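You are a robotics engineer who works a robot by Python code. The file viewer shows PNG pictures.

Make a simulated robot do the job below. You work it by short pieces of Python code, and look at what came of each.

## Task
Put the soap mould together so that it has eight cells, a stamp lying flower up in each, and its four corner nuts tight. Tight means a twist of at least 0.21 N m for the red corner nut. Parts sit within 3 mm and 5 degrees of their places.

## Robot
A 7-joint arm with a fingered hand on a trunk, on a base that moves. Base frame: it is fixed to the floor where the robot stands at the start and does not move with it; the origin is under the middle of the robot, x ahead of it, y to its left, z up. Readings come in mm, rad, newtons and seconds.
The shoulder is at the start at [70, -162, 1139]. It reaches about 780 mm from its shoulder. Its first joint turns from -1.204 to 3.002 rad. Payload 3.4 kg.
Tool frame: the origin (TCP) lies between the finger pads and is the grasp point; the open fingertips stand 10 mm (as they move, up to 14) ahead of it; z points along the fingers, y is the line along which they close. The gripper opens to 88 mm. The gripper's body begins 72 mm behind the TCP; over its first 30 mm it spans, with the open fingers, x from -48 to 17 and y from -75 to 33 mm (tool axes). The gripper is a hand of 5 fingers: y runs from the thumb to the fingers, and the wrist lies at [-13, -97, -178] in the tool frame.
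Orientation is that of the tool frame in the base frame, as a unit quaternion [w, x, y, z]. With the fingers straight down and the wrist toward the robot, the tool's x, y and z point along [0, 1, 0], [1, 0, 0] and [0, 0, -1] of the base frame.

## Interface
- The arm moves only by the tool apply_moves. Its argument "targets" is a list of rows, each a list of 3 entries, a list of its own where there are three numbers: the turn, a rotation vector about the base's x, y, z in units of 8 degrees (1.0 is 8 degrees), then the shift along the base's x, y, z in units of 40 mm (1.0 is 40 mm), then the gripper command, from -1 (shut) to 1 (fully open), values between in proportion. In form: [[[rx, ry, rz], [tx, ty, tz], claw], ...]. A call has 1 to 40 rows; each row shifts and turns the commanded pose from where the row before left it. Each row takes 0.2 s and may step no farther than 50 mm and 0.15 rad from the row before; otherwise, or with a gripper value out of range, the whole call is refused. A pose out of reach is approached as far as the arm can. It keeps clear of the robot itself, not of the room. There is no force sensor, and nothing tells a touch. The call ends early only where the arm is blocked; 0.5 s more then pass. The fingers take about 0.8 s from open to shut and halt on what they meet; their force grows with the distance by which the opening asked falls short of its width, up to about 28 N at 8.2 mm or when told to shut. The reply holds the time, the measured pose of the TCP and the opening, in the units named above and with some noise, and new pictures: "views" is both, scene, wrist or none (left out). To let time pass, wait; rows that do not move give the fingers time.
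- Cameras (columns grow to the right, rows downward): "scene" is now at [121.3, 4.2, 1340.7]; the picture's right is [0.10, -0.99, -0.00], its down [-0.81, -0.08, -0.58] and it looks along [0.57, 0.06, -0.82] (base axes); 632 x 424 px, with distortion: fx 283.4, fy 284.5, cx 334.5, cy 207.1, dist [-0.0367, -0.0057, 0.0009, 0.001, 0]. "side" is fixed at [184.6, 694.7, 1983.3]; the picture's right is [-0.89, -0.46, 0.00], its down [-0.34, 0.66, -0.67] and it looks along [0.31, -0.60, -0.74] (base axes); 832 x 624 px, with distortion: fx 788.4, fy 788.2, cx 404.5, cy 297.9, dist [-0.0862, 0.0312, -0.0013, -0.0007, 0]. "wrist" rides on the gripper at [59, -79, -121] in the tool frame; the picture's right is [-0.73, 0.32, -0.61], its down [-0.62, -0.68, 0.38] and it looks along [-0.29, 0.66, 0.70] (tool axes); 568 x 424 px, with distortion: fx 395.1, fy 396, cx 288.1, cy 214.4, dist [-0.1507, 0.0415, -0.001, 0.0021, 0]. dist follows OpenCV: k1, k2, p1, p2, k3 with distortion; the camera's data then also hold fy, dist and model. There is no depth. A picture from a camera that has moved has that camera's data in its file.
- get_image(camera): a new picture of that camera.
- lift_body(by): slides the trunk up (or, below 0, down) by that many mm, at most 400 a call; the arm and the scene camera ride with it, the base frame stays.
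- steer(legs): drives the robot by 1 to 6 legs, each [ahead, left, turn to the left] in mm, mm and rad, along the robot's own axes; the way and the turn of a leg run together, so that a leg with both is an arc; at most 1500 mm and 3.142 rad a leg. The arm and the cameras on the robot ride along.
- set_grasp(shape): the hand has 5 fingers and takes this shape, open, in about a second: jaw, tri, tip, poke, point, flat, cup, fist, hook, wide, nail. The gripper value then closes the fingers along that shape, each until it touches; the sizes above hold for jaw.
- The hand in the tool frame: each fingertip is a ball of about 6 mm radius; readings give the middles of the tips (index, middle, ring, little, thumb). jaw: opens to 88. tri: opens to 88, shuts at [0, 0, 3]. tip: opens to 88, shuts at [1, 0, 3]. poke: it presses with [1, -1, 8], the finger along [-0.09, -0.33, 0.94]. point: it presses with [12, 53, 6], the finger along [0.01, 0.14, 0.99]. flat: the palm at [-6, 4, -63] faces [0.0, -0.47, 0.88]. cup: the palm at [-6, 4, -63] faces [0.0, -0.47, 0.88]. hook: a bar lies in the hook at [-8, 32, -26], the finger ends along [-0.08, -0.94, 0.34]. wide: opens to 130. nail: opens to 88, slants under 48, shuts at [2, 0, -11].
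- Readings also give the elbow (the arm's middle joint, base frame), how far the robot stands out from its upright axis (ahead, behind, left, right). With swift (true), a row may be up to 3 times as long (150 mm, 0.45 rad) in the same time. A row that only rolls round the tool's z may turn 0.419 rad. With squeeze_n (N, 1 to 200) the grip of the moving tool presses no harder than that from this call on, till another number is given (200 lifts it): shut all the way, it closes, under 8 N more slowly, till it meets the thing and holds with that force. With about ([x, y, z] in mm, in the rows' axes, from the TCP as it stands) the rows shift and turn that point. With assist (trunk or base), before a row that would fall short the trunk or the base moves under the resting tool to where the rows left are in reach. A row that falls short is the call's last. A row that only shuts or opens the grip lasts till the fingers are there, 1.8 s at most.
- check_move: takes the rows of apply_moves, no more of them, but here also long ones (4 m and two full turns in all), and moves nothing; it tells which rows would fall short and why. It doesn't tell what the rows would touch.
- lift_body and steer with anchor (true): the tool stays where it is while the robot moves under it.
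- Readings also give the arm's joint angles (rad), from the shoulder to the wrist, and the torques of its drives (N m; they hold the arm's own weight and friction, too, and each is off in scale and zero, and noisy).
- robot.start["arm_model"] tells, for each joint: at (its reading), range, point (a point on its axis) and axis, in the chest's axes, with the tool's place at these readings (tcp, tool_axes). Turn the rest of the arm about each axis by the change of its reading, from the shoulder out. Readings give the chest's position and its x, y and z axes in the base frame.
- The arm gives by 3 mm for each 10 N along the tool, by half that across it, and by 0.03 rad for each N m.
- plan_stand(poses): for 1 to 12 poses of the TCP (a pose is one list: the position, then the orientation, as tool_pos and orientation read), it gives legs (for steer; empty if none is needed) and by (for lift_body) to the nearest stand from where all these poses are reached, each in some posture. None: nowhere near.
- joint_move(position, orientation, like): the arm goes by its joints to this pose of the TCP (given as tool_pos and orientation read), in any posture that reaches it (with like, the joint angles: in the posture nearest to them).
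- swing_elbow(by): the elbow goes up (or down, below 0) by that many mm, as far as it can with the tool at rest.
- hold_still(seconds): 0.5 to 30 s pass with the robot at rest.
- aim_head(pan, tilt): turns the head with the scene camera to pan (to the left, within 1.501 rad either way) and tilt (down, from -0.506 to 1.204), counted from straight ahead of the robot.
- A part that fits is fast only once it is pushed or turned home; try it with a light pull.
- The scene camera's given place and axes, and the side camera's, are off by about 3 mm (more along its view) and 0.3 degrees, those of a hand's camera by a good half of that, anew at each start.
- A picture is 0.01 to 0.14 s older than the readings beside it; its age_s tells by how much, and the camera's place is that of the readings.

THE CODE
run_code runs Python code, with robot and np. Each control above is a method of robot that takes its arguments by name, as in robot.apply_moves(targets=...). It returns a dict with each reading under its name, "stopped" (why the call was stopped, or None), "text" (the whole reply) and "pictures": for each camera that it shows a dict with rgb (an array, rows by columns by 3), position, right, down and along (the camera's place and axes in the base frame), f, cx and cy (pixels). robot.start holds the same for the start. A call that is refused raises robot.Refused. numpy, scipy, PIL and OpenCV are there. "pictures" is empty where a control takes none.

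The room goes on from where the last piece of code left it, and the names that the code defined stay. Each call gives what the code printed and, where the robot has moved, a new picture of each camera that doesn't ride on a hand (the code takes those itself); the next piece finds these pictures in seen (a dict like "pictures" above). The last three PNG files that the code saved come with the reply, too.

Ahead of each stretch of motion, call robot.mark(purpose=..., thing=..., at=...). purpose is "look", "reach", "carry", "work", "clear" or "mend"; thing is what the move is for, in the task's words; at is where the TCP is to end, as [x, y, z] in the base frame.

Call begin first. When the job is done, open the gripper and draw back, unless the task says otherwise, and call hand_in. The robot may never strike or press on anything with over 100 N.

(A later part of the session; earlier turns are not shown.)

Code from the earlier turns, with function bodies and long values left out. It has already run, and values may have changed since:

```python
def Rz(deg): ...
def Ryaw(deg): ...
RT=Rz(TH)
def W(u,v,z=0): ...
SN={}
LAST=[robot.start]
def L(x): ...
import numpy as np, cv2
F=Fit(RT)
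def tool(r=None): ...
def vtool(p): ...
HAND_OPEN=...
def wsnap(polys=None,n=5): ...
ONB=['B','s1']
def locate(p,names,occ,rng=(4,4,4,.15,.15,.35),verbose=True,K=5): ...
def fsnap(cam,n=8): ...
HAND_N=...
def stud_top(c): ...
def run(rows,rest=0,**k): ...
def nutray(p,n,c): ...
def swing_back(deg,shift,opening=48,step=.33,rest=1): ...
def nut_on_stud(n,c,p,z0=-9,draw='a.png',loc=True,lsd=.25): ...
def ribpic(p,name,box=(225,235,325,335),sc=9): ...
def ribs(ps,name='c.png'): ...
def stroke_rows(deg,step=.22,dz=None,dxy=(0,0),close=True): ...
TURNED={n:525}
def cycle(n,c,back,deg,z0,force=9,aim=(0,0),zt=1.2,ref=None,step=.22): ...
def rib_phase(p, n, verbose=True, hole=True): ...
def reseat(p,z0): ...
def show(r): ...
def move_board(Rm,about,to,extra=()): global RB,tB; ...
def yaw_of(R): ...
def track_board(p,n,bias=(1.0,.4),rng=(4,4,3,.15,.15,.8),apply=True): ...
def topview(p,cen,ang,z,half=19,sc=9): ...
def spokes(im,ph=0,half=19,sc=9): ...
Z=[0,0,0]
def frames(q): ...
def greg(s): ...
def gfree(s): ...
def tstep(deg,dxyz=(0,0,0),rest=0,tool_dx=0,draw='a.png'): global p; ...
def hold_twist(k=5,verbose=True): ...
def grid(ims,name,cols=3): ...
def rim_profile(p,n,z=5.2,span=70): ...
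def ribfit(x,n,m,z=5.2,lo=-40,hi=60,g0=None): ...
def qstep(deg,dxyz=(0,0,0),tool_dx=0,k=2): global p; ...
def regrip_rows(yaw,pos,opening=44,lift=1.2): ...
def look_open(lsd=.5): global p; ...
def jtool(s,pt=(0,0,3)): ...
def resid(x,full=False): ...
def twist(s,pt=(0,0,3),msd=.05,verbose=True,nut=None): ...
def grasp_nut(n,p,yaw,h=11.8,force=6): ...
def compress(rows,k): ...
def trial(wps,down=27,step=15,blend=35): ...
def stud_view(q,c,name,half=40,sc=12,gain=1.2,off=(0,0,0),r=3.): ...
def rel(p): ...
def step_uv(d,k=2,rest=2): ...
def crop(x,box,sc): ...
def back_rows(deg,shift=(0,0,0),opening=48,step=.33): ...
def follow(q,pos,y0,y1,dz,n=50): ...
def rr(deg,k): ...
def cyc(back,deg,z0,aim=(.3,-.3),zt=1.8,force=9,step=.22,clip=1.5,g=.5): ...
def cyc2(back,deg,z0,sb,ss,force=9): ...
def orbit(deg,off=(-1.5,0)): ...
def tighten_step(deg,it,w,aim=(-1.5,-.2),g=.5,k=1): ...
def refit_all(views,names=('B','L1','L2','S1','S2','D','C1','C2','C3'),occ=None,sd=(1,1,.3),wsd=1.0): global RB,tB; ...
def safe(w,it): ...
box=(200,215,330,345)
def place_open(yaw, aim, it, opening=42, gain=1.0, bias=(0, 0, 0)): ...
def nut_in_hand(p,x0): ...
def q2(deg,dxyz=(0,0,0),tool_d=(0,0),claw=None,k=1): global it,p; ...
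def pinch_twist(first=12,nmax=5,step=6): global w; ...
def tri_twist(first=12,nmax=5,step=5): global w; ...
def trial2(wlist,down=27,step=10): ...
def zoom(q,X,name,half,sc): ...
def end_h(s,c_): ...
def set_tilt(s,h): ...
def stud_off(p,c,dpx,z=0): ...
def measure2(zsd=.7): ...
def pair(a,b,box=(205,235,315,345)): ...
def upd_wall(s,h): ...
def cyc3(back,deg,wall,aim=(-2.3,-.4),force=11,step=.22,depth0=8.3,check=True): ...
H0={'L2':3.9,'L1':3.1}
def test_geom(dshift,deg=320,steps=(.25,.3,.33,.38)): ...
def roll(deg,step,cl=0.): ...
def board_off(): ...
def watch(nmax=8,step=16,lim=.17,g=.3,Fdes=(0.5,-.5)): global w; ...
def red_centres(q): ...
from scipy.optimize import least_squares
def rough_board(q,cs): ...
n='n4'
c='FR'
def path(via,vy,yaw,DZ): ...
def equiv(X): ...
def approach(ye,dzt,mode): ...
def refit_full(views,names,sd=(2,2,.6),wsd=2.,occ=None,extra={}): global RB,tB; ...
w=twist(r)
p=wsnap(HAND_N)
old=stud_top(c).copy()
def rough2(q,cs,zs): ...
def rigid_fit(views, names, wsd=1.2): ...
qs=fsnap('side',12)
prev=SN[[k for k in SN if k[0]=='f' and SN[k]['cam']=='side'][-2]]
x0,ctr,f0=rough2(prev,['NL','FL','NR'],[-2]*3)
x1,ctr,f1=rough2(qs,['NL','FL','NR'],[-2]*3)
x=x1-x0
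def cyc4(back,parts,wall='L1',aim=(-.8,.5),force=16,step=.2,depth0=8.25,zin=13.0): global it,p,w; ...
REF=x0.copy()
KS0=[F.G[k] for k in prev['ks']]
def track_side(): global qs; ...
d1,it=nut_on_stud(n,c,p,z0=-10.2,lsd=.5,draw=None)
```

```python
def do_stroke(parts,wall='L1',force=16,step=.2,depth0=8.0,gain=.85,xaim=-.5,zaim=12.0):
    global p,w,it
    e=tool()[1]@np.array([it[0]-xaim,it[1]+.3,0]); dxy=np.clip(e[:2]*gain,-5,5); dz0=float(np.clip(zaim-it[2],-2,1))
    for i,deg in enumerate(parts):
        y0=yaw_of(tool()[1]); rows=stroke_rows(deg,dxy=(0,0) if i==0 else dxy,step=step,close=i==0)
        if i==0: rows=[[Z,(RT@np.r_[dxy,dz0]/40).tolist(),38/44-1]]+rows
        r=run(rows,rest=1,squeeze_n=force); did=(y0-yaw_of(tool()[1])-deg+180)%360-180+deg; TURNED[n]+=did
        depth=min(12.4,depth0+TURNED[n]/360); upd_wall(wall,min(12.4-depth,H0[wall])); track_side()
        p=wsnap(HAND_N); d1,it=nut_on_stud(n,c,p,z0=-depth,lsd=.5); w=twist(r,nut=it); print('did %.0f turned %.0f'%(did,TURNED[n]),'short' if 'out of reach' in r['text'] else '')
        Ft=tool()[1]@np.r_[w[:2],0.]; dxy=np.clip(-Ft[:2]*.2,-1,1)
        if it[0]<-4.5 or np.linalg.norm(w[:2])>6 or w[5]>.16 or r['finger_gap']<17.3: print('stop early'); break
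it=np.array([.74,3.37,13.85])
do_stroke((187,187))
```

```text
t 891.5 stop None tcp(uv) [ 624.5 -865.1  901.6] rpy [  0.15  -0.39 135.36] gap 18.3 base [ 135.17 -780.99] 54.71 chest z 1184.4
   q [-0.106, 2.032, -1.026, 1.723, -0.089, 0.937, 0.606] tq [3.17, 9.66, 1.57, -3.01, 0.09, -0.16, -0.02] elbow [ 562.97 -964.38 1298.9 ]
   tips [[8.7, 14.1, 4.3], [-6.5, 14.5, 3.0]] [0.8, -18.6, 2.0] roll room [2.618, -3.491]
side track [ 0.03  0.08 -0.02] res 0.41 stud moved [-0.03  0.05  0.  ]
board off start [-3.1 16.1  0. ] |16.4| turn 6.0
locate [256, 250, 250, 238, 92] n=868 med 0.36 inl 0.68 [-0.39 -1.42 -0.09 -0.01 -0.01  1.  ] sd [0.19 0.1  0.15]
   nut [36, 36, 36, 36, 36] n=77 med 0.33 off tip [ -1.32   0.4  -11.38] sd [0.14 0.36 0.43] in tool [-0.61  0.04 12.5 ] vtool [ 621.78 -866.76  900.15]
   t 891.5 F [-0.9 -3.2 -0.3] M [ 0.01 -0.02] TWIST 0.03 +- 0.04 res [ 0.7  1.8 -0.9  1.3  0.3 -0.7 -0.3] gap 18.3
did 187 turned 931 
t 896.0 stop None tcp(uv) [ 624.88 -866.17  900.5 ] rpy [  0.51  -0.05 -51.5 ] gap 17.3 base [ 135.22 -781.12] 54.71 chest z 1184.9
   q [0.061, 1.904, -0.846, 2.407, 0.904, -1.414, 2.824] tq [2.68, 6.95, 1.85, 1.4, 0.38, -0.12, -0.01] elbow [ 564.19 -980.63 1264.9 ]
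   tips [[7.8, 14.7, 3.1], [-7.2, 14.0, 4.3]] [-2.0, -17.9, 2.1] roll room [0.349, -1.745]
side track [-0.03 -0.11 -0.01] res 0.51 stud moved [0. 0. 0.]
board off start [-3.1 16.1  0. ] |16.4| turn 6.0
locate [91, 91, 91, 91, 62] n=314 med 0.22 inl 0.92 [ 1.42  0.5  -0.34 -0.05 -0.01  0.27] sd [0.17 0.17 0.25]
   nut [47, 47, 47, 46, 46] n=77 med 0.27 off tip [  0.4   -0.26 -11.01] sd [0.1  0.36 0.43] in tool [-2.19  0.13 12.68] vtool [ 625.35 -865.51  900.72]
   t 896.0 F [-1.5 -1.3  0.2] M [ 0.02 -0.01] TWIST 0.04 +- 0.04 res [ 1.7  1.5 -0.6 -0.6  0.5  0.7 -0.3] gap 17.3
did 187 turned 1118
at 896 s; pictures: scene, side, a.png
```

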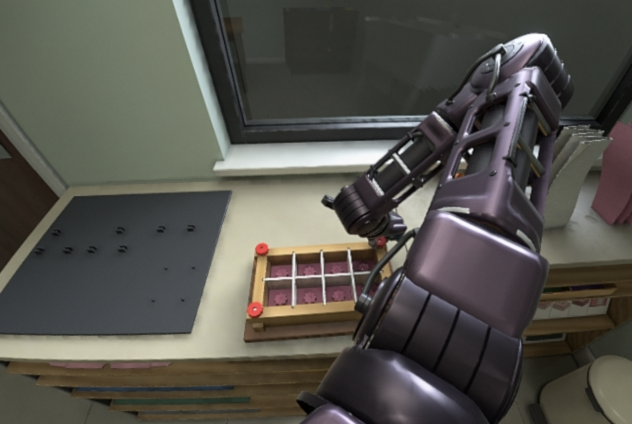

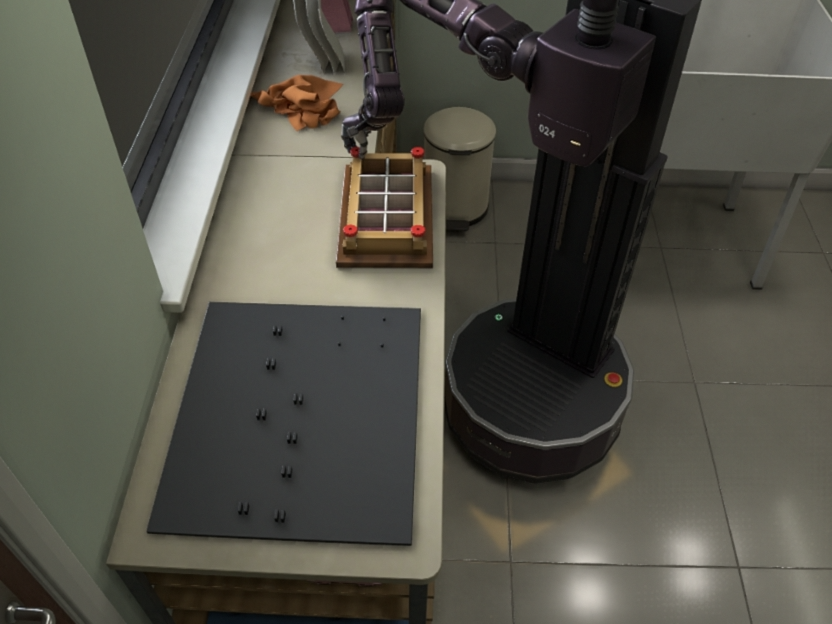

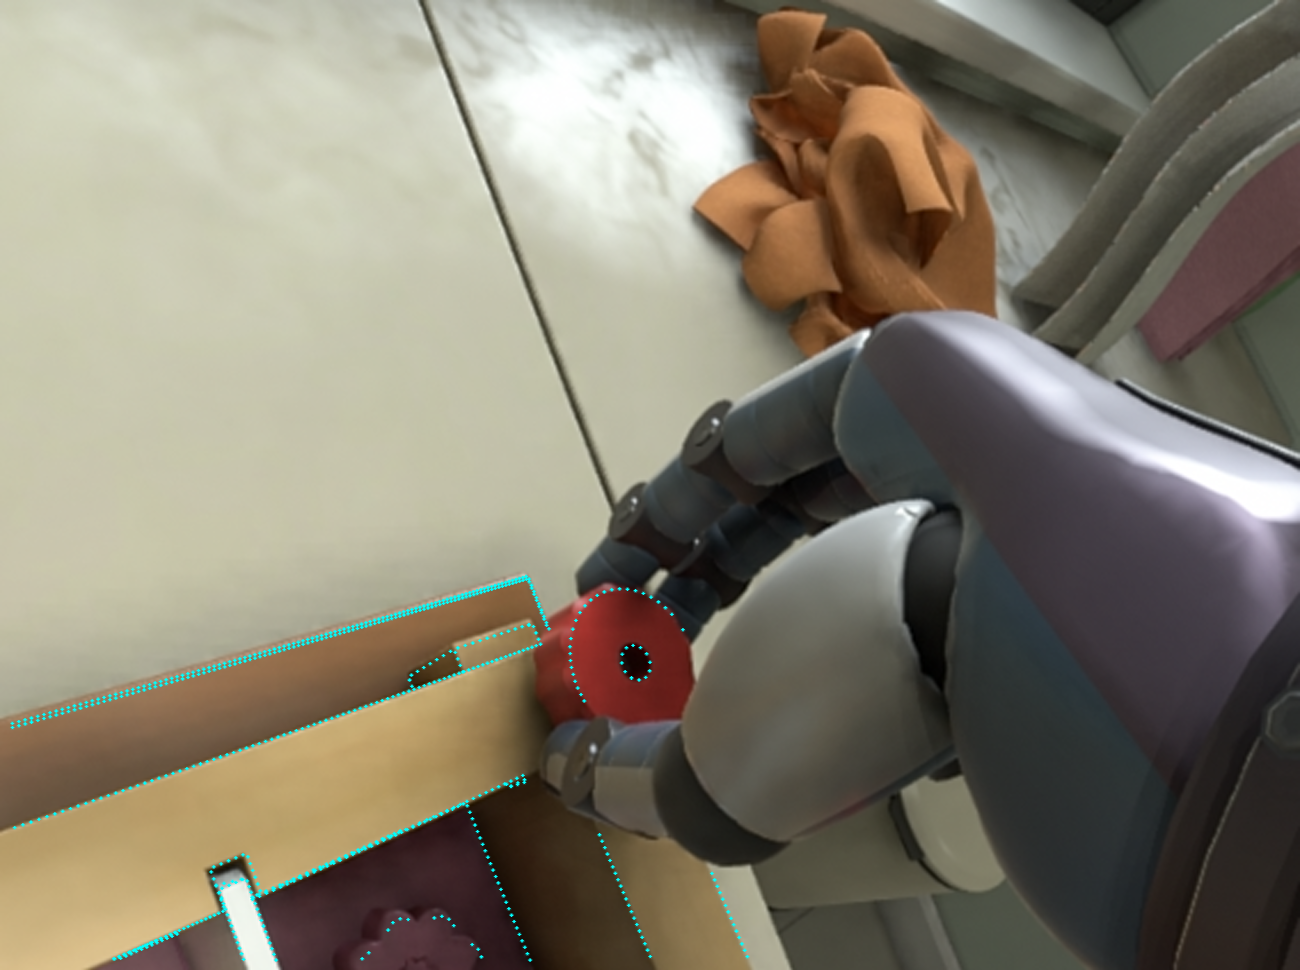

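```python
robot.mark(purpose='work',thing='corner nut',at=L(W(*(stud_top(c)+[0,0,.5]))))
r=swing_back(374,np.array([.5,-.3,.6]),rest=1)
p0=wsnap(HAND_OPEN,n=3); d0,it=nut_on_stud(n,c,p0,z0=-11.1,draw='b.png',lsd=.5)
assert not r['stopped'] and 'out of reach' not in r['text'] and np.linalg.norm(it[:2]-[0,-.5])<5
do_stroke((187,100,87),force=18)
```

```text
t 902.9 stop None tcp(uv) [ 623.52 -867.19  901.3 ] rpy [  0.36   0.45 -37.6 ] gap 48.4 base [ 135.17 -780.99] 54.71 chest z 1186.8
   q [-0.464, 2.208, -0.691, 2.456, -2.513, 1.042, -0.077] tq [3.77, 5.29, 1.06, 0.64, 0.05, 0.44, 0.07] elbow [ 578.52 -891.82 1330.1 ]
   tips [[7.4, 29.6, 2.7], [-6.7, 29.7, 2.6]] [0.7, -31.3, 3.1] roll room [5.934, -0.349]
locate [121, 121, 121, 121, 120] n=355 med 0.21 inl 0.89 [-0.01  0.48  1.05 -0.07  0.01  0.19] sd [0.17 0.17 0.21]
   nut [44, 44, 44, 43, 43] n=80 med 0.24 off tip [  0.79  -0.2  -10.72] sd [0.14 0.32 0.43] in tool [-2.03 -0.1  13.34] vtool [ 625.5  -865.36  901.65]
t 908.5 stop None tcp(uv) [ 623.39 -865.8   898.2 ] rpy [  0.15  -0.39 135.52] gap 18.0 base [ 135.17 -780.99] 54.71 chest z 1187.3
   q [-0.087, 2.018, -1.037, 1.721, -0.112, 0.93, 0.618] tq [2.91, 8.9, 1.17, -2.66, 0.05, 0.32, 0.12] elbow [ 564.72 -964.43 1294.9 ]
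   tips [[7.0, 15.0, 3.1], [-7.8, 15.0, 4.0]] [1.4, -17.5, 1.5] roll room [2.618, -3.491]
side track [-0.02 -0.04 -0.02] res 0.46 stud moved [-0.07 -0.06  0.  ]
board off start [-3.1 16.1  0. ] |16.4| turn 5.9
locate [325, 323, 319, 308, 145] n=868 med 0.26 inl 0.80 [-0.54 -1.67 -0.54 -0.08 -0.31  0.48] sd [0.17 0.09 0.14]
   nut [30, 30, 30, 30, 30] n=53 med 0.21 off tip [ -0.24   0.38 -11.2 ] sd [0.14 0.39 0.51] in tool [-0.89  0.19 10.63] vtool [ 622.65 -867.1   898.45]
   t 908.5 F [ 1.3 -2.5 -2.4] M [-0.02 -0.01] TWIST 0.09 +- 0.04 res [ 1.2 -1.5 -0.8 -1.   0.4  0.6 -0.3] gap 18.0
did 187 turned 1305 
t 911.1 stop None tcp(uv) [ 623.09 -866.21  897.8 ] rpy [ 0.5  -0.11 35.58] gap 18.0 base [ 135.13 -781.08] 54.71 chest z 1186.3
   q [1.342, 2.271, -1.986, 2.311, 0.717, -0.497, 0.84] tq [-2.88, 2.24, 4.0, 0.36, -0.32, 0.15, 0.08] elbow [  416.08 -1108.7   1218.3 ]
   tips [[7.0, 15.0, 3.1], [-6.3, 14.6, 3.0]] [-0.4, -16.2, 1.4] roll room [0.873, -5.236]
side track [0.05 0.04 0.05] res 0.32 stud moved [0.21 0.13 0.  ]
board off start [-3.  16.2  0. ] |16.4| turn 6.0
locate [254, 254, 254, 253, 199] n=844 med 0.27 inl 0.78 [-1.41  0.26 -1.45 -0.18 -0.06 -0.01] sd [0.13 0.08 0.11]
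   nut [42, 42, 42, 42, 42] n=60 med 0.17 off tip [ -0.13  -0.15 -13.  ] sd [0.38 0.1  0.47] in tool [-1.61  1.26 12.02] vtool [ 621.5  -866.25  898.05]
   t 911.1 F [-1.6 -1.1 -3. ] M [-0.    0.02] TWIST 0.10 +- 0.04 res [-1.   0.2  0.2 -0.7  0.6  0.6 -0.2] gap 18.0
did 100 turned 1405 
t 913.7 stop None tcp(uv) [ 623.37 -864.68  897.9 ] rpy [  0.63   0.15 -51.34] gap 16.8 base [ 135.22 -781.12] 54.71 chest z 1186.1
   q [0.059, 1.895, -0.855, 2.405, 0.888, -1.41, 2.826] tq [1.86, 6.78, 1.12, 1.36, 0.99, -0.33, -0.04] elbow [ 563.4  -983.02 1263.6 ]
   tips [[7.4, 13.6, 2.7], [-7.0, 14.0, 2.5]] [-1.2, -18.1, 3.0] roll room [0.349, -1.745]
side track [-0.08 -0.17 -0.09] res 0.50 stud moved [0. 0. 0.]
board off start [-3.  16.2  0. ] |16.4| turn 6.0
locate [100, 100, 100, 100, 73] n=338 med 0.33 inl 0.76 [ 1.5   0.74  0.42 -0.04  0.04  0.09] sd [0.17 0.16 0.25]
   nut [47, 46, 46, 46, 46] n=71 med 0.20 off tip [  0.39  -0.31 -12.09] sd [0.1  0.36 0.45] in tool [-2.18 -0.08 11.72] vtool [ 625.61 -865.66  898.67]
   t 913.7 F [-3.5 -0.3  0.6] M [ 0.02 -0.03] TWIST 0.09 +- 0.04 res [ 1.5  0.8  0.2 -1.3  1.   0.5 -0.6] gap 16.8
did 87 turned 1492 
stop early
at 914 s; pictures: scene, side, b.png, a.png
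```

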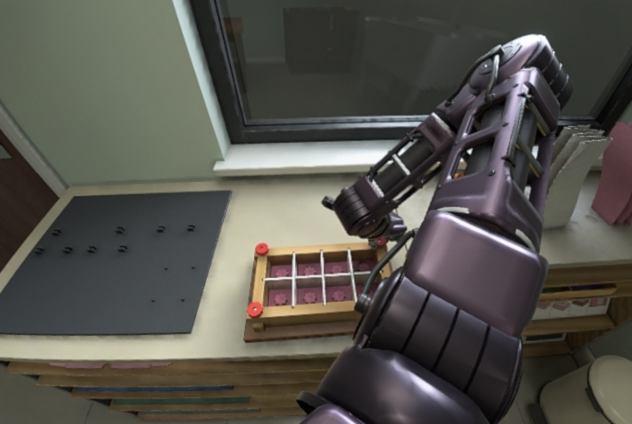

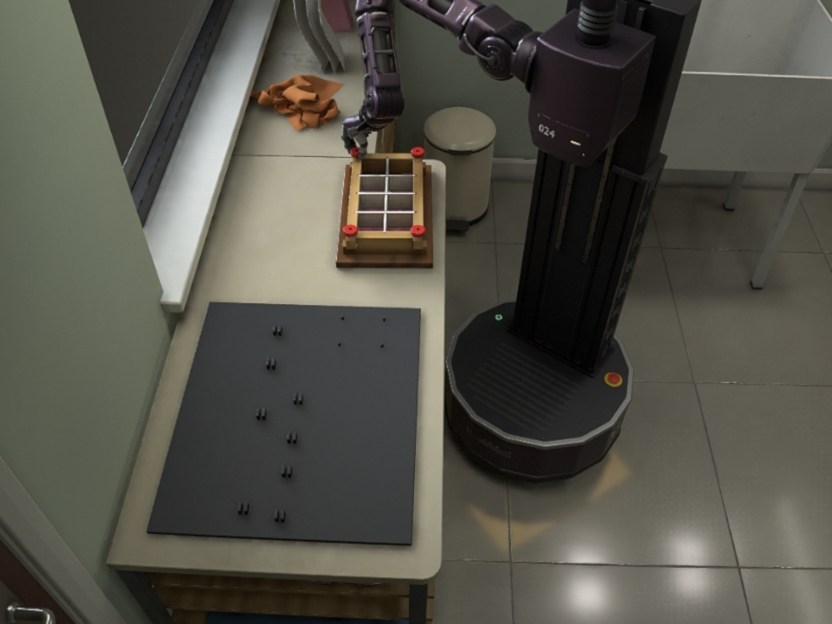

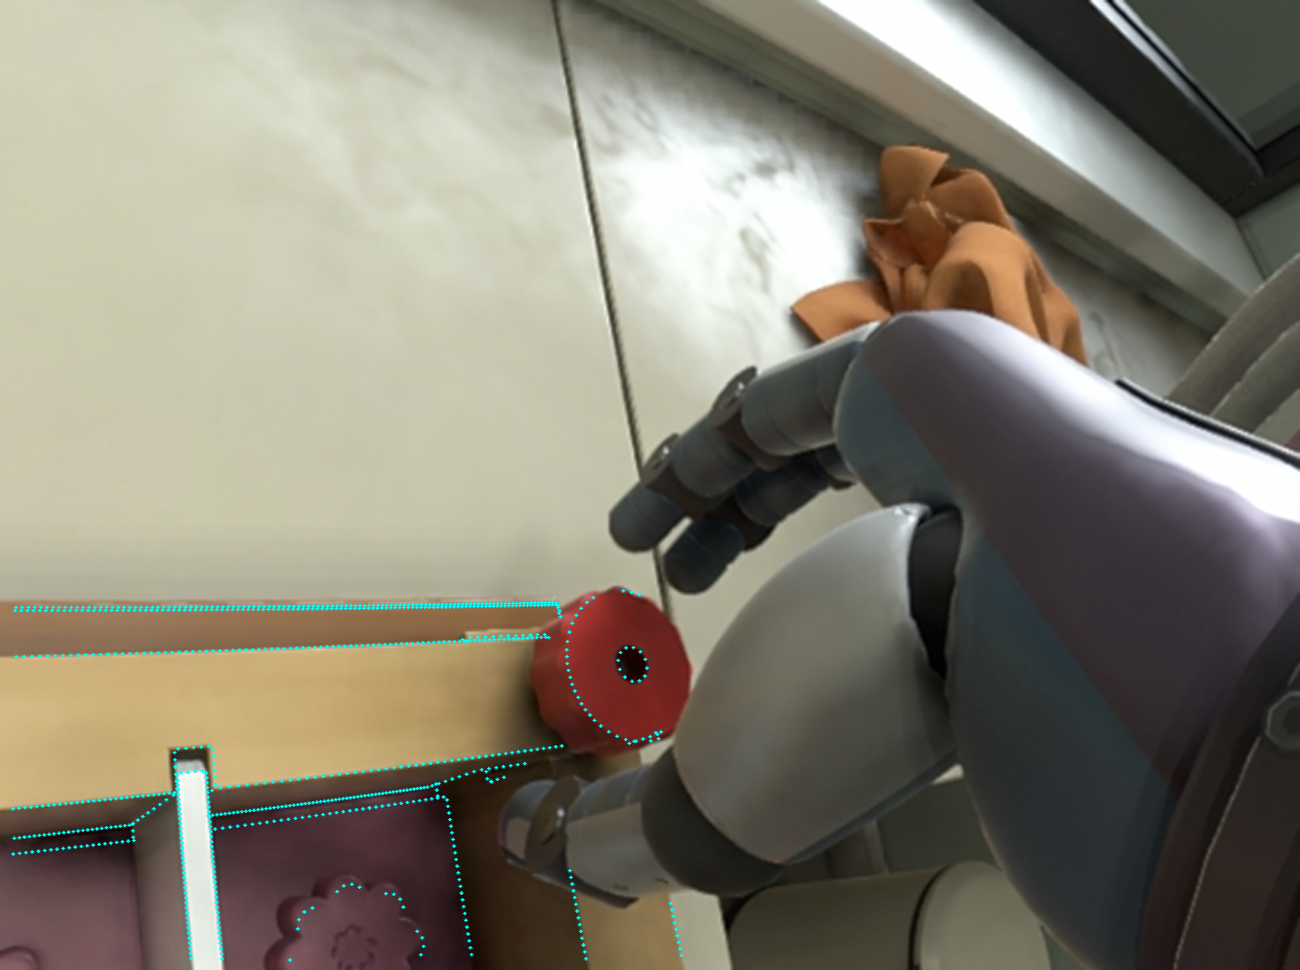

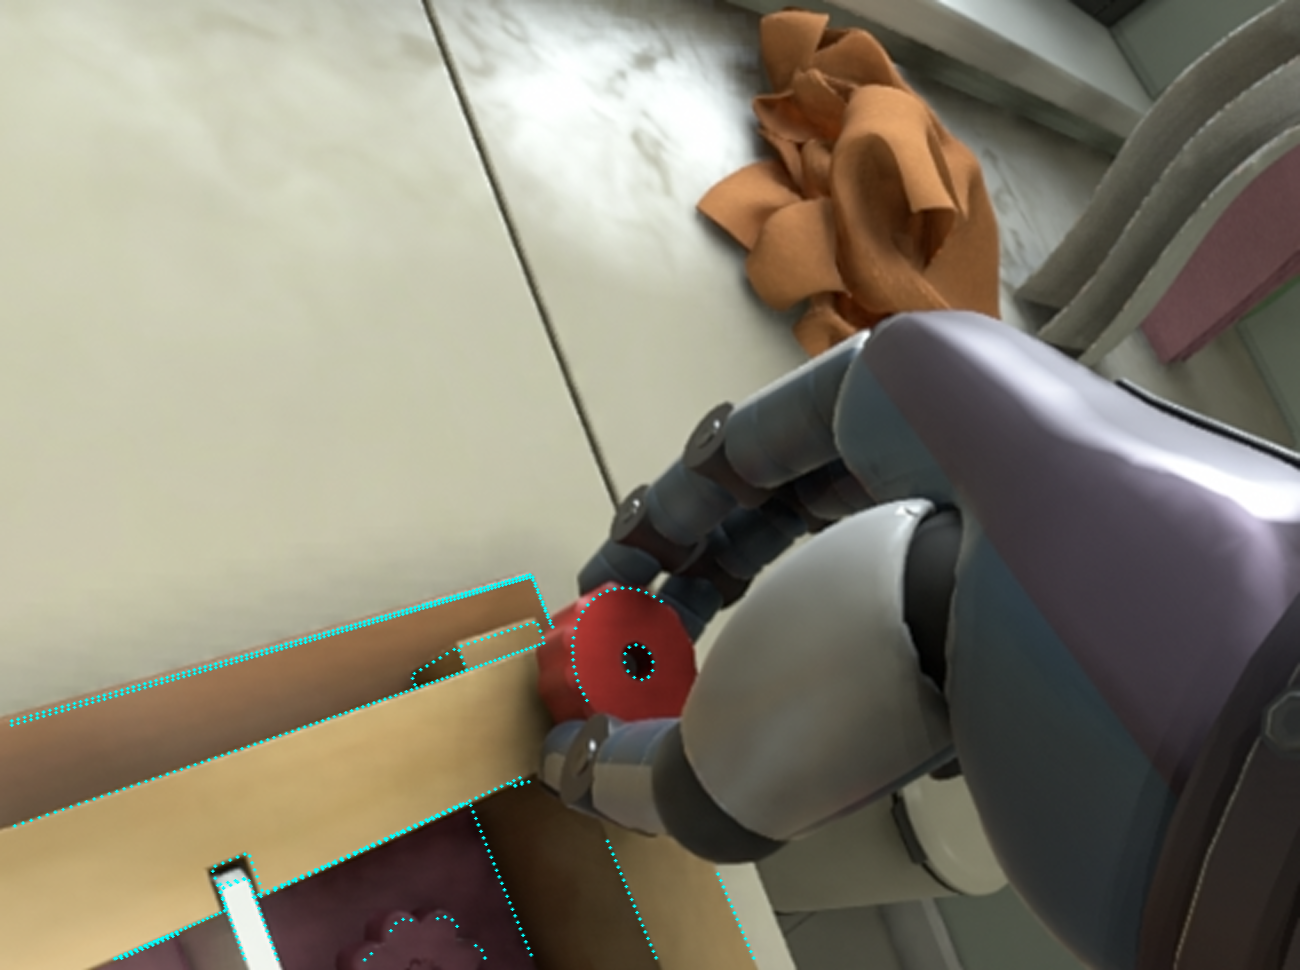

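```python
robot.mark(purpose='work',thing='corner nut',at=L(W(*(stud_top(c)+[0,0,-.5]))))
r=swing_back(350,np.array([-.3,-.8,1.4]),rest=1); twist(r)
p0=wsnap(HAND_OPEN,n=3); d0,it=nut_on_stud(n,c,p0,z0=-12.1,draw='b.png',lsd=.5); print('ribs',np.array(ribfit(p0,n,12,lo=-55,hi=55)))
assert not r['stopped'] and 'out of reach' not in r['text'] and np.linalg.norm(it[:2]-[0,-.5])<5
do_stroke((60,),force=20,xaim=-1.,zaim=11.8,step=.15)
CL=-1; it=nut_in_hand(p,it); print(it,np.array(ribfit(p,n,12,lo=-55,hi=15)))
def watch(nmax=8,step=16,lim=.17,g=.2,Fdes=(0.,-.5)):
    global w
    for i in range(nmax):
        Ft=tool()[1]@np.r_[w[:2],0.]; dd=np.clip(-(Ft[:2]-Fdes)*g,-.8,.8)
        w=q2(step,orbit(step,(it[0],0))+np.r_[dd,0.]); TURNED[n]+=step
        f=np.array(LAST[0]['fingertips'])
        if w[5]>lim or it[0]<-5.5 or it[0]>1 or abs(f[4][0]-it[0])>4.5 or np.linalg.norm(w[:2])>6 or LAST[0]['finger_gap']<16.5 or -75<yaw_of(tool()[1])<-25: break
    cv2.imwrite('a.png',np.clip(255*(crop(p,box,8)/255.)**.7,0,255).astype(np.uint8)[...,::-1])
if w[5]<.14: watch(5,24,.135)
```

```text
t 920.5 stop None tcp(uv) [ 622.65 -868.1   900.  ] rpy [  0.1    0.2  -61.35] gap 48.8 base [ 135.17 -780.99] 54.71 chest z 1186.9
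   q [-0.546, 2.229, -0.525, 2.356, -2.075, 1.031, 0.023] tq [4.9, 5.25, 1.03, -0.06, 0.1, 0.42, 0.05] elbow [ 585.35 -875.59 1323.9 ]
   tips [[7.7, 30.6, 3.1], [-7.3, 29.9, 2.6]] [0.0, -30.3, 3.1] roll room [5.411, -0.698]
   t 920.5 F [ 0.2  0.2 -0.4] M [ 0.   -0.02] TWIST 0.04 +- 0.04 res [ 0.4 -0.5  0.4 -0.7  0.7  0.1 -0.4] gap 48.8
locate [84, 84, 84, 84, 60] n=308 med 0.27 inl 0.74 [ 2.44 -0.93 -1.47 -0.03  0.06  0.12] sd [0.18 0.2  0.26]
   nut [53, 53, 53, 53, 53] n=90 med 0.27 off tip [  0.34  -1.06 -13.36] sd [0.1  0.33 0.43] in tool [ 0.39 -0.41 12.56] vtool [ 623.74 -868.21  898.22]
ribs [24.16  0.35  0.34]
t 924.4 stop None tcp(uv) [ 624.27 -868.64  899.7 ] rpy [  -0.11   -0.01 -121.64] gap 16.3 base [ 135.13 -781.08] 54.71 chest z 1187.1
   q [-0.518, 2.093, -0.401, 1.953, -1.192, 1.176, 0.122] tq [5.8, 6.31, 1.83, -1.72, 0.0, 0.53, 0.05] elbow [ 590.07 -899.22 1295.7 ]
   tips [[8.9, 12.5, 3.8], [-8.5, 14.6, 3.1]] [1.5, -18.1, 2.8] roll room [4.363, -1.745]
side track [-0.1  -0.16 -0.1 ] res 0.46 stud moved [-0.38 -0.32  0.  ]
board off start [-3.2 16.   0. ] |16.3| turn 5.9
locate [102, 102, 102, 102, 44] n=321 med 0.32 inl 0.71 [ 1.73 -0.17 -2.95 -0.01  0.2  -0.01] sd [0.13 0.3  0.19]
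   nut [50, 50, 50, 50, 50] n=75 med 0.18 off tip [ -0.66   0.39 -13.03] sd [0.33 0.18 0.43] in tool [-2.88 -0.88 12.4 ] vtool [ 624.57 -868.76  898.39]
   t 924.4 F [ 1.  -0.2 -2.3] M [-0.   -0.05] TWIST 0.03 +- 0.04 res [ 1.  -1.6 -0.6 -2.2  1.   0.3 -0.9] gap 16.3
did 60 turned 1552 
stop early
[-2.4  -1.69 10.98] [1.74 0.26 0.18]
yaw -145.4 twist 0.16 [0.16] F [-2.6  1.6  0.2] nut [-4.1 -0.8 11.3] rib 29.0 (a 0.32) tips [ 8.1 12.1  2.8] [-5.3 16.2  2. ] [ -6.1 -17.6   2.3] gap 15.1 tcp [ 623.7 -867.7  898.8]
at 926 s; pictures: scene, side, b.png, a.png
```

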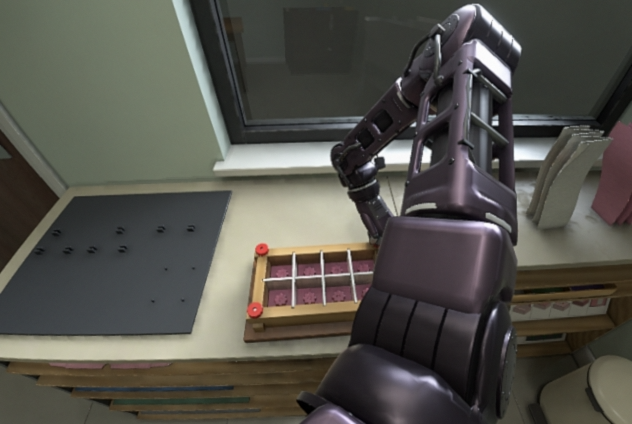

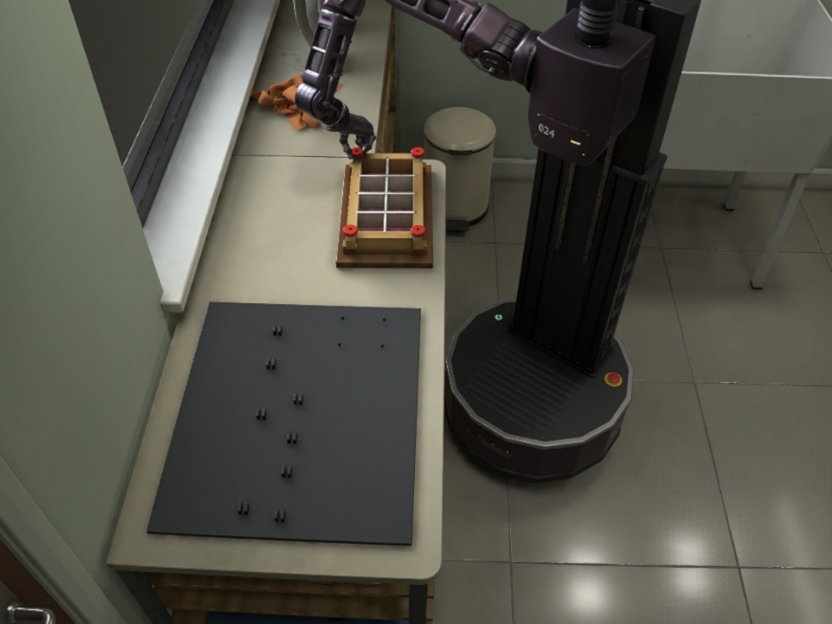

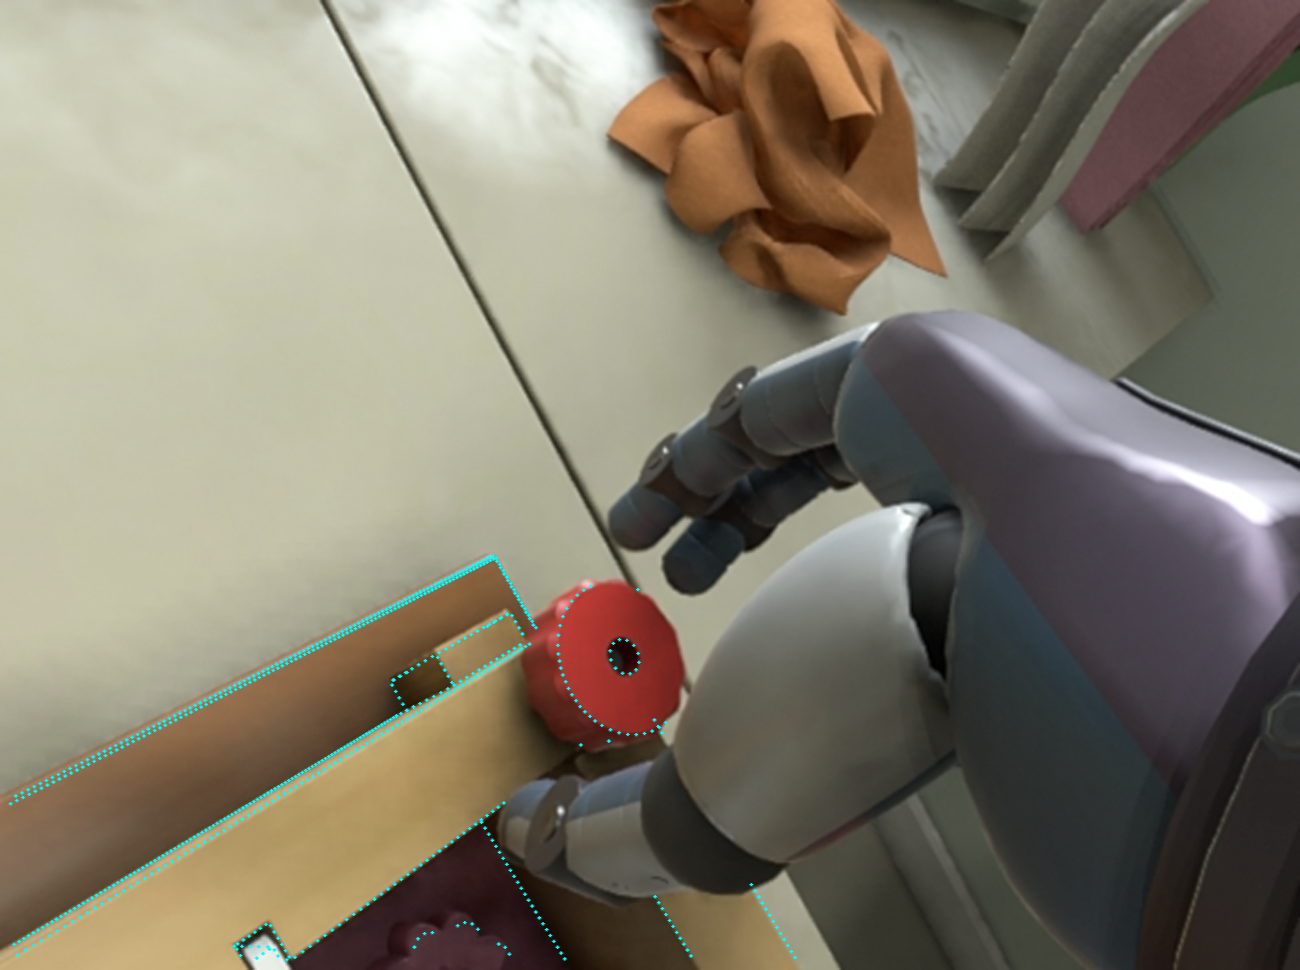

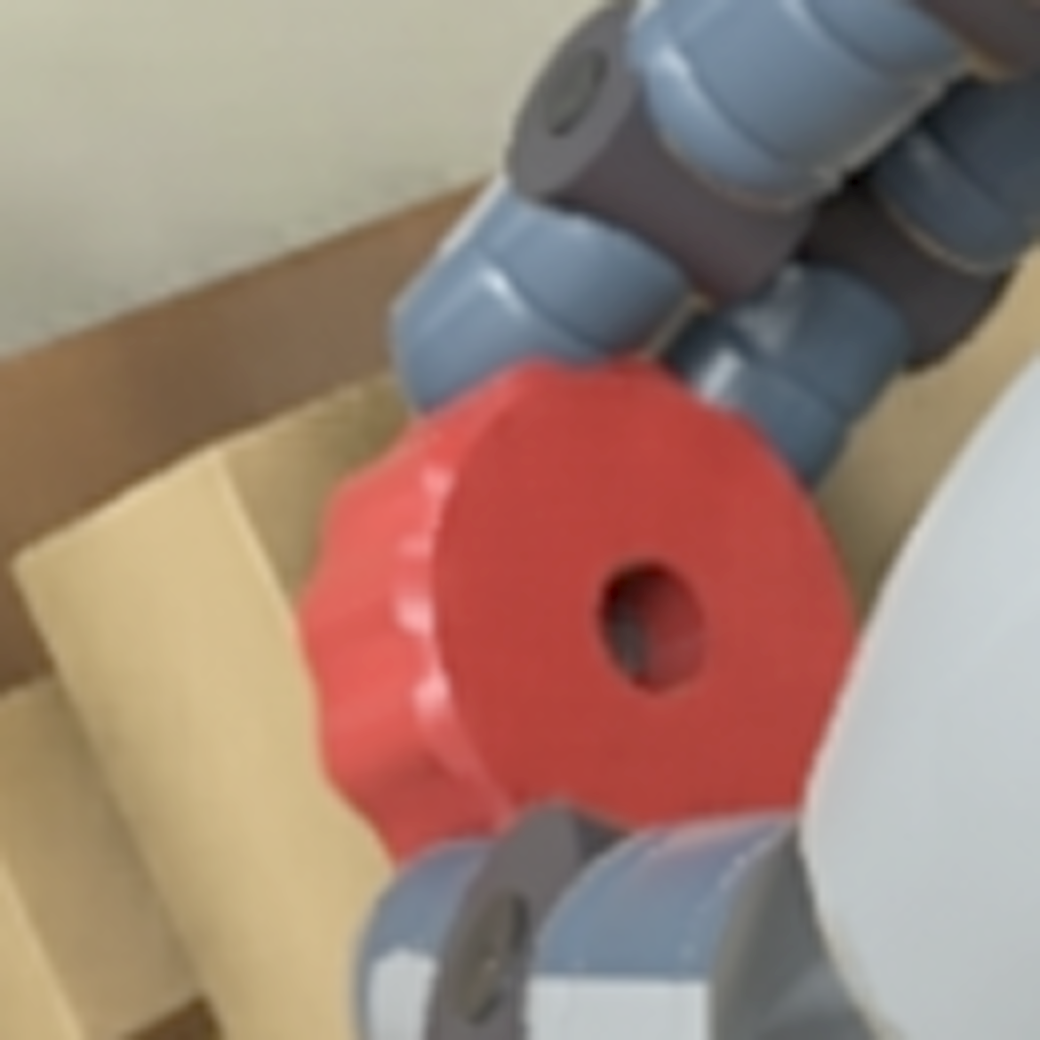

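```python
robot.mark(purpose='work',thing='corner nut',at=L(W(*tool()[0])))
t0=tool()[0]; nutp=np.array([623.2,-867.3,0]); Y=115.
tg=nutp-Ryaw(Y)@np.array([-3.0,.3,0]); tg[2]=899.3; d=tg-t0; print(d)
a=np.radians(yaw_of(tool()[1])%360-Y); cl=44/44-1
rows=[[Z,Z,cl],[[0,0,-np.degrees(.12)/8],(RT@(d+[0,0,1.])/40).tolist(),cl]]+roll(-np.degrees(a-.12-.2-.1),.3,cl)+[[[0,0,-np.degrees(.2)/8],Z,cl],[[0,0,-np.degrees(.1)/8],[0,0,-1/40],cl]]
r=run(rows,rest=2); track_side(); upd_wall('L1',0.)
it=look_open(); twist(LAST[0]); F.draw(p,ONB+[n],'a.png',occ=ONB+[n],gain=1.15)
```

```text
[-3.1  -1.12  0.5 ]
t 929.6 stop None tcp(uv) [ 619.66 -868.58  899.3 ] rpy [  0.36  -0.04 114.85] gap 44.2 base [ 135.13 -781.08] 54.71 chest z 1186.3
   q [0.056, 2.056, -1.234, 1.822, 0.113, 0.759, 0.675] tq [1.59, 8.06, 1.77, -1.09, 0.19, 0.28, 0.06] elbow [ 546.42 -981.8  1304.9 ]
   tips [[6.9, 28.2, 3.1], [-7.0, 27.8, 3.6]] [0.3, -28.9, 2.3] roll room [2.269, -3.84]
side track [ 0.13 -0.1  -0.  ] res 0.46 stud moved [ 0.12 -0.11  0.  ]
board off start [-3.1 15.9  0. ] |16.2| turn 5.9
locate [410, 410, 410, 409, 178] n=1216 med 0.29 inl 0.79 [-0.   -0.54 -1.74 -0.08 -0.16 -0.09] sd [0.16 0.06 0.12]
   nut [40, 40, 40, 39, 37] n=73 med 0.31 off tip [  0.06   0.78 -12.13] sd [0.13 0.37 0.49] in tool [-5.67  1.78 11.77] vtool [ 619.01 -870.16  898.71]
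   ribs open [1.32 0.21 0.25]
   t 929.6 F [0.1 0.3 0.7] M [0.02 0.02] TWIST 0.01 +- 0.04 res [-0.5  0.1  1.   0.1 -0.7 -0.2  0.5] gap 44.2
at 930 s; pictures: scene, side, a.png
```

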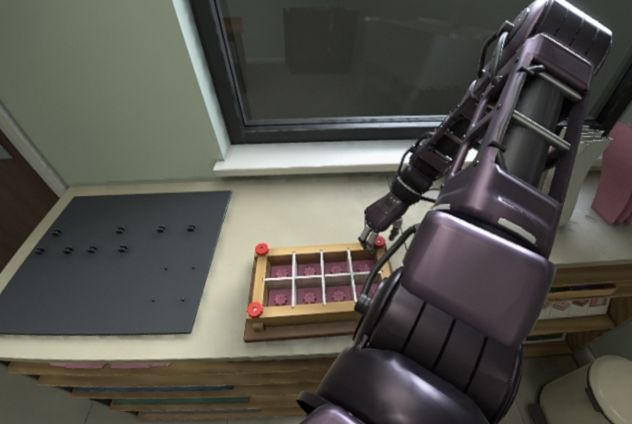

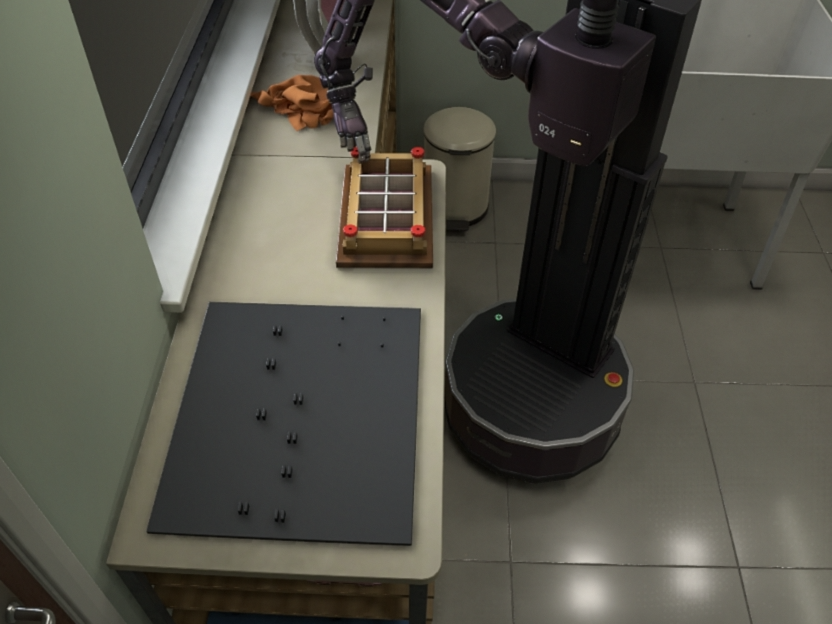

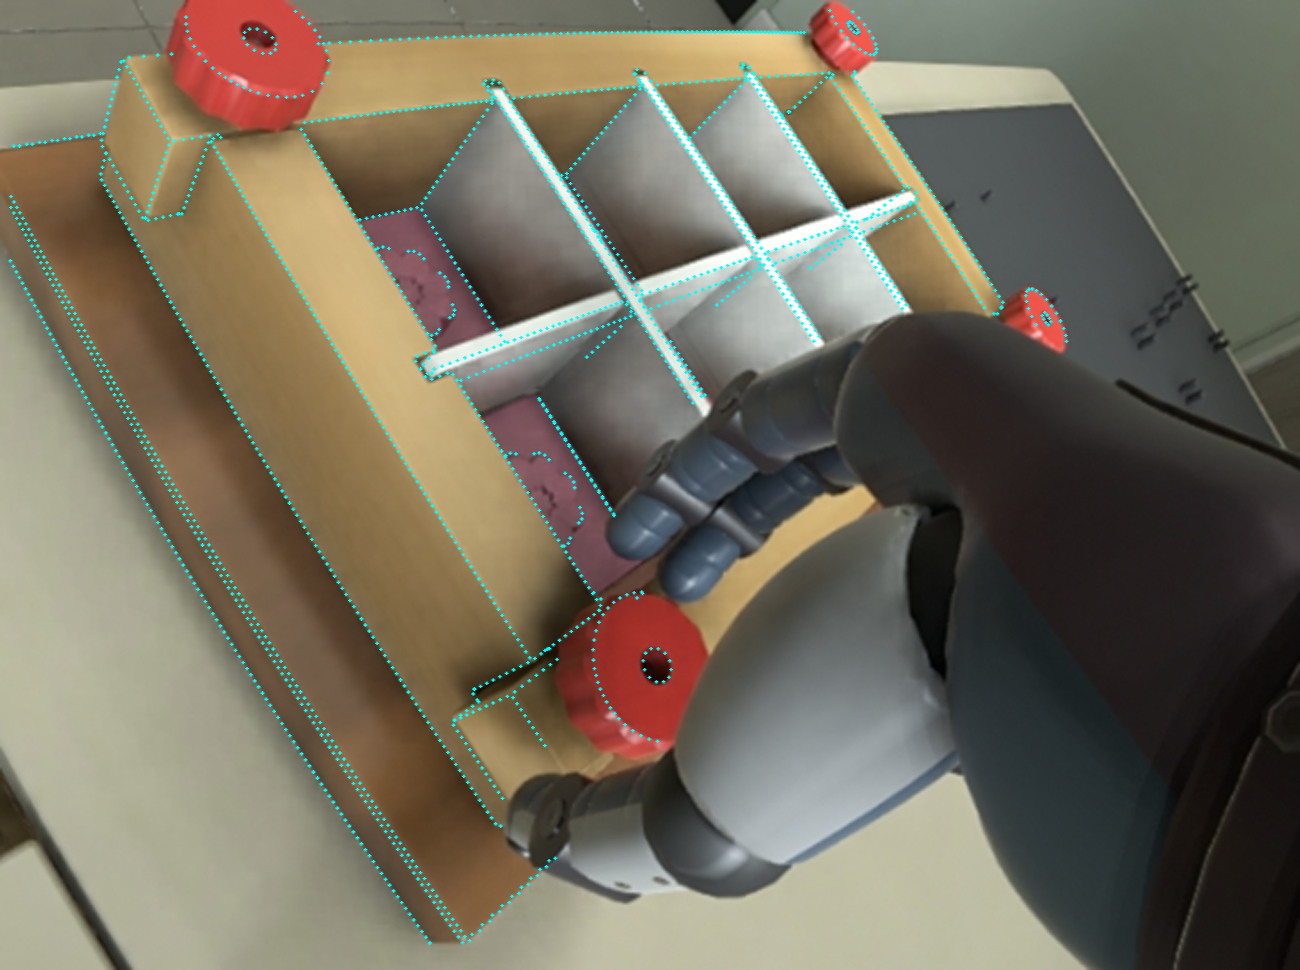

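```python
CL=15/44-1
dd=tool()[1]@np.array([-2.7,1.0,.3])
r=run([[Z,(RT@dd/40).tolist(),36/44-1]],rest=1)
it=look_open(); twist(LAST[0])
dd=tool()[1]@np.array([np.clip(it[0]+3.1,-1.5,1.5),np.clip(it[1]-.6,-1.5,1.5),0])*.7
assert abs(it[0]+3.1)<2.2
r=run([[Z,(RT@dd/40).tolist(),32/44-1],[Z,Z,CL]],rest=0,squeeze_n=200)
p=wsnap(HAND_N); it=nut_in_hand(p,(-4,0)); print(it,np.array(ribfit(p,n,12,lo=-55,hi=15))); twist(r,nut=it)
def ok_go():
    f=np.array(LAST[0]['fingertips']); return not(it[0]<-7.5 or it[0]>-1.5 or f[4][0]-it[0]>6.5 or np.linalg.norm(w[:2])>6.5 or f[1][0]<-11.5)
w=q2(12,orbit(12,(-4.7,.5)),tool_d=(-.6,0))
if ok_go(): w=q2(5,orbit(5,(-5,.5)),tool_d=(-.3 if w[0]>-3.5 else 0,0),k=2)
cv2.imwrite('a.png',np.clip(255*(crop(p,box,8)/255.)**.7,0,255).astype(np.uint8)[...,::-1])
```

```text
t 930.4 stop None tcp(uv) [ 622.11 -866.19  899.1 ] rpy [  0.36  -0.04 114.85] gap 35.5 base [ 135.17 -780.99] 54.71 chest z 1186.3
   q [0.047, 2.053, -1.218, 1.817, 0.11, 0.759, 0.688] tq [2.02, 8.08, 1.71, -1.2, 0.26, 0.28, 0.01] elbow [ 549.44 -982.67 1303.9 ]
   tips [[6.8, 22.9, 2.8], [-7.3, 23.3, 3.1]] [-0.6, -23.9, 1.8] roll room [2.269, -4.014]
locate [429, 429, 427, 427, 225] n=1242 med 0.28 inl 0.77 [-0.7  -2.27 -0.87 -0.14 -0.12 -0.07] sd [0.15 0.06 0.11]
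   nut [35, 35, 35, 35, 34] n=67 med 0.32 off tip [  0.15   0.4  -12.11] sd [0.1  0.37 0.46] in tool [-2.87 -0.55 11.78] vtool [ 620.69 -867.25  898.72]
   ribs open [2.14 0.22 0.25]
   t 930.4 F [-0.1  0.2  0.6] M [-0. -0.] TWIST -0.02 +- 0.04 res [ 0.4 -0.1 -0.2 -0.   0.1  0.  -0.1] gap 35.5
t 931.6 stop None tcp(uv) [ 622.19 -867.67  898.4 ] rpy [  0.41   0.06 114.85] gap 19.6 base [ 135.13 -781.08] 54.71 chest z 1186.8
   q [0.047, 2.051, -1.218, 1.813, 0.108, 0.761, 0.688] tq [2.79, 8.37, 2.64, -0.33, 0.93, 0.44, 0.0] elbow [ 549.44 -982.67 1303.9 ]
   tips [[9.2, 14.0, 2.5], [-9.5, 15.2, 1.4]] [1.7, -16.1, 1.8] roll room [2.269, -4.014]
[-2.88  1.61 11.47] [4.65 0.2  0.29]
   t 931.6 F [-1.2  2.8 -0.3] M [-0.   -0.03] TWIST 0.02 +- 0.04 res [ 0.1  1.5 -1.   1.2  1.  -0.5 -0.7] gap 19.6
yaw 103.0 twist 0.11 [0.11] F [-3.1  2.4 -1.7] nut [-2.8 -0.3 10.1] rib 0.6 (a 0.30) tips [ 7.  14.   2.6] [-6.7 16.8  3.1] [ -2.3 -16.9   2.4] gap 20.2 tcp [ 620.1 -865.9  898.6]
yaw 98.5 twist 0.18 [0.17 0.19] F [-1.9  3.2 -1.5] nut [-3.5  0.8 12.2] rib 1.8 (a 0.32) tips [ 8.4 14.8  3.3] [-6.7 16.8  3.1] [ -1.8 -16.5   1.8] gap 20.0 tcp [ 620.3 -865.4  898.6]
at 934 s; pictures: scene, side, a.png
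```

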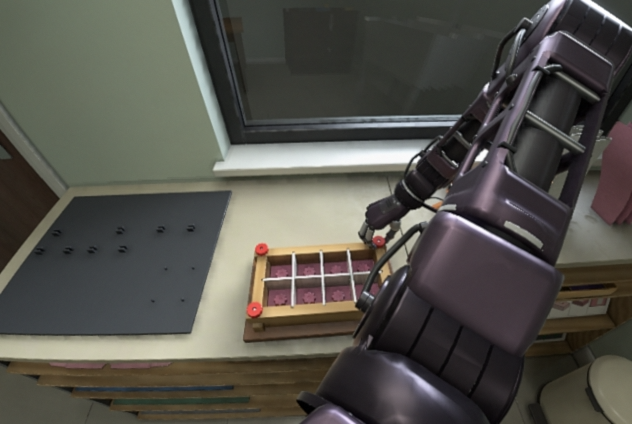

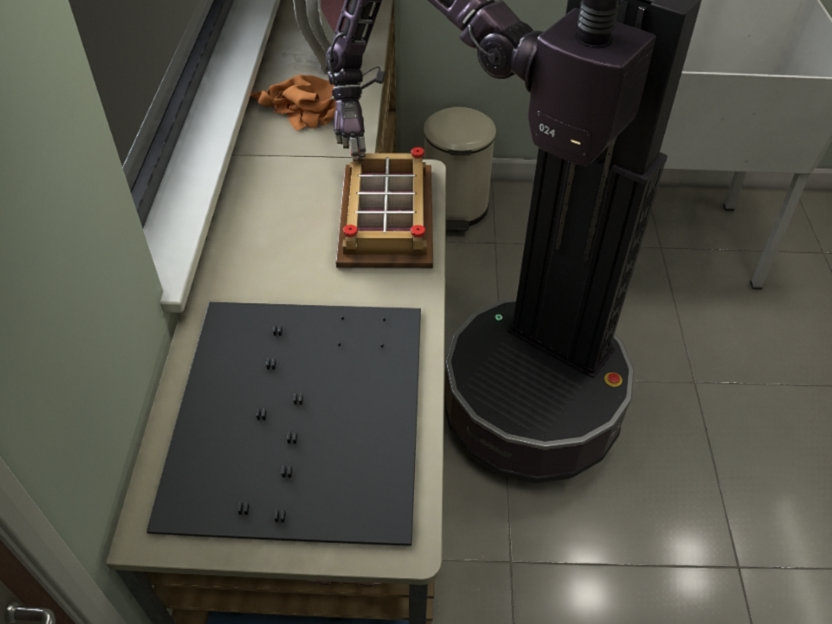

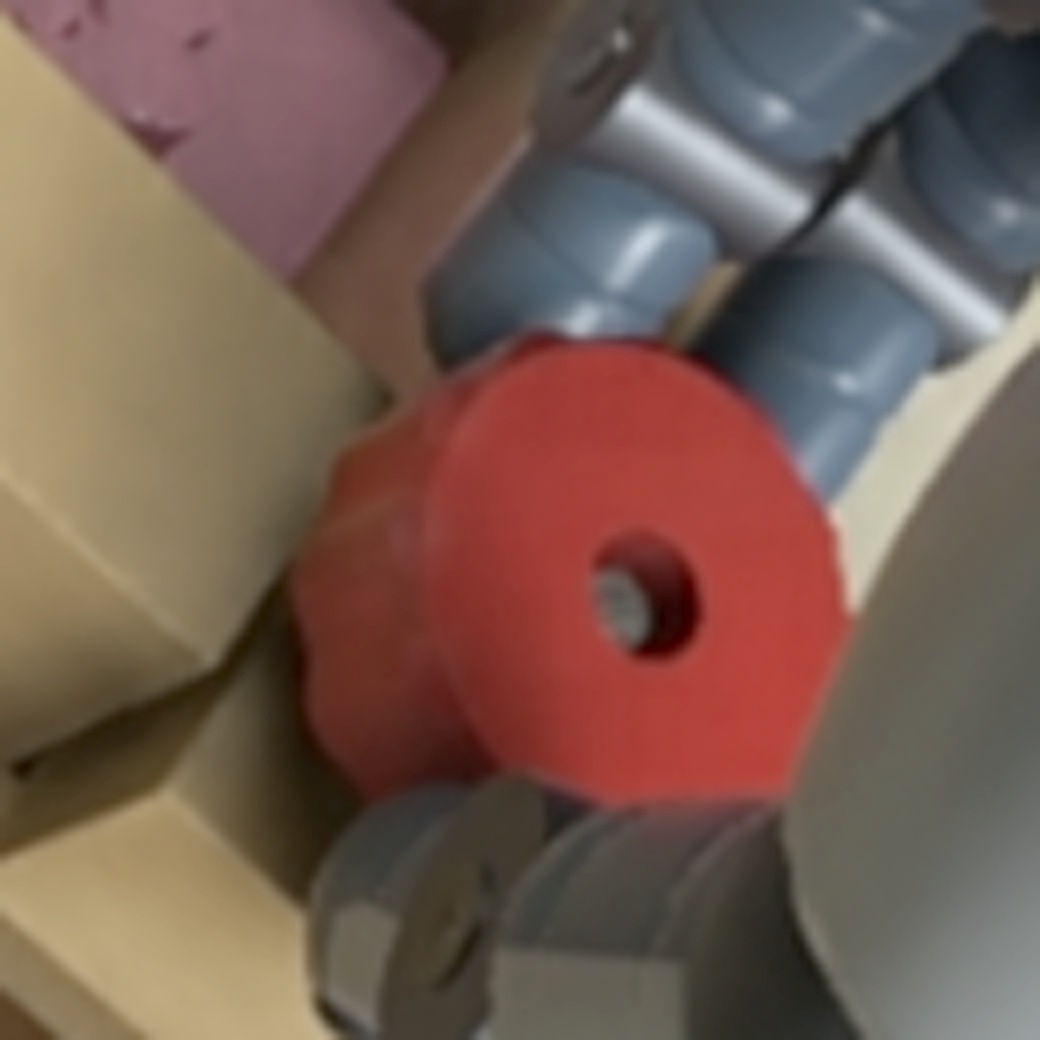

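```python
w=q2(4,orbit(4,(-4,.5)),k=2)
if ok_go() and w[5]<.235: w=q2(2.5,orbit(2.5,(-4,.5)),k=2)
cv2.imwrite('a.png',np.clip(255*(crop(p,box,8)/255.)**.7,0,255).astype(np.uint8)[...,::-1])
```

```text
yaw 94.1 twist 0.17 [0.19 0.15] F [-5.   1.7 -1.3] nut [-5.   0.1 11.5] rib 3.2 (a 0.46) tips [ 7.2 13.6  2.8] [-8.4 16.7  3. ] [  4.5 -14.9   2.1] gap 19.4 tcp [ 619.7 -866.4  898.7]
at 936 s; pictures: scene, side, a.png
```

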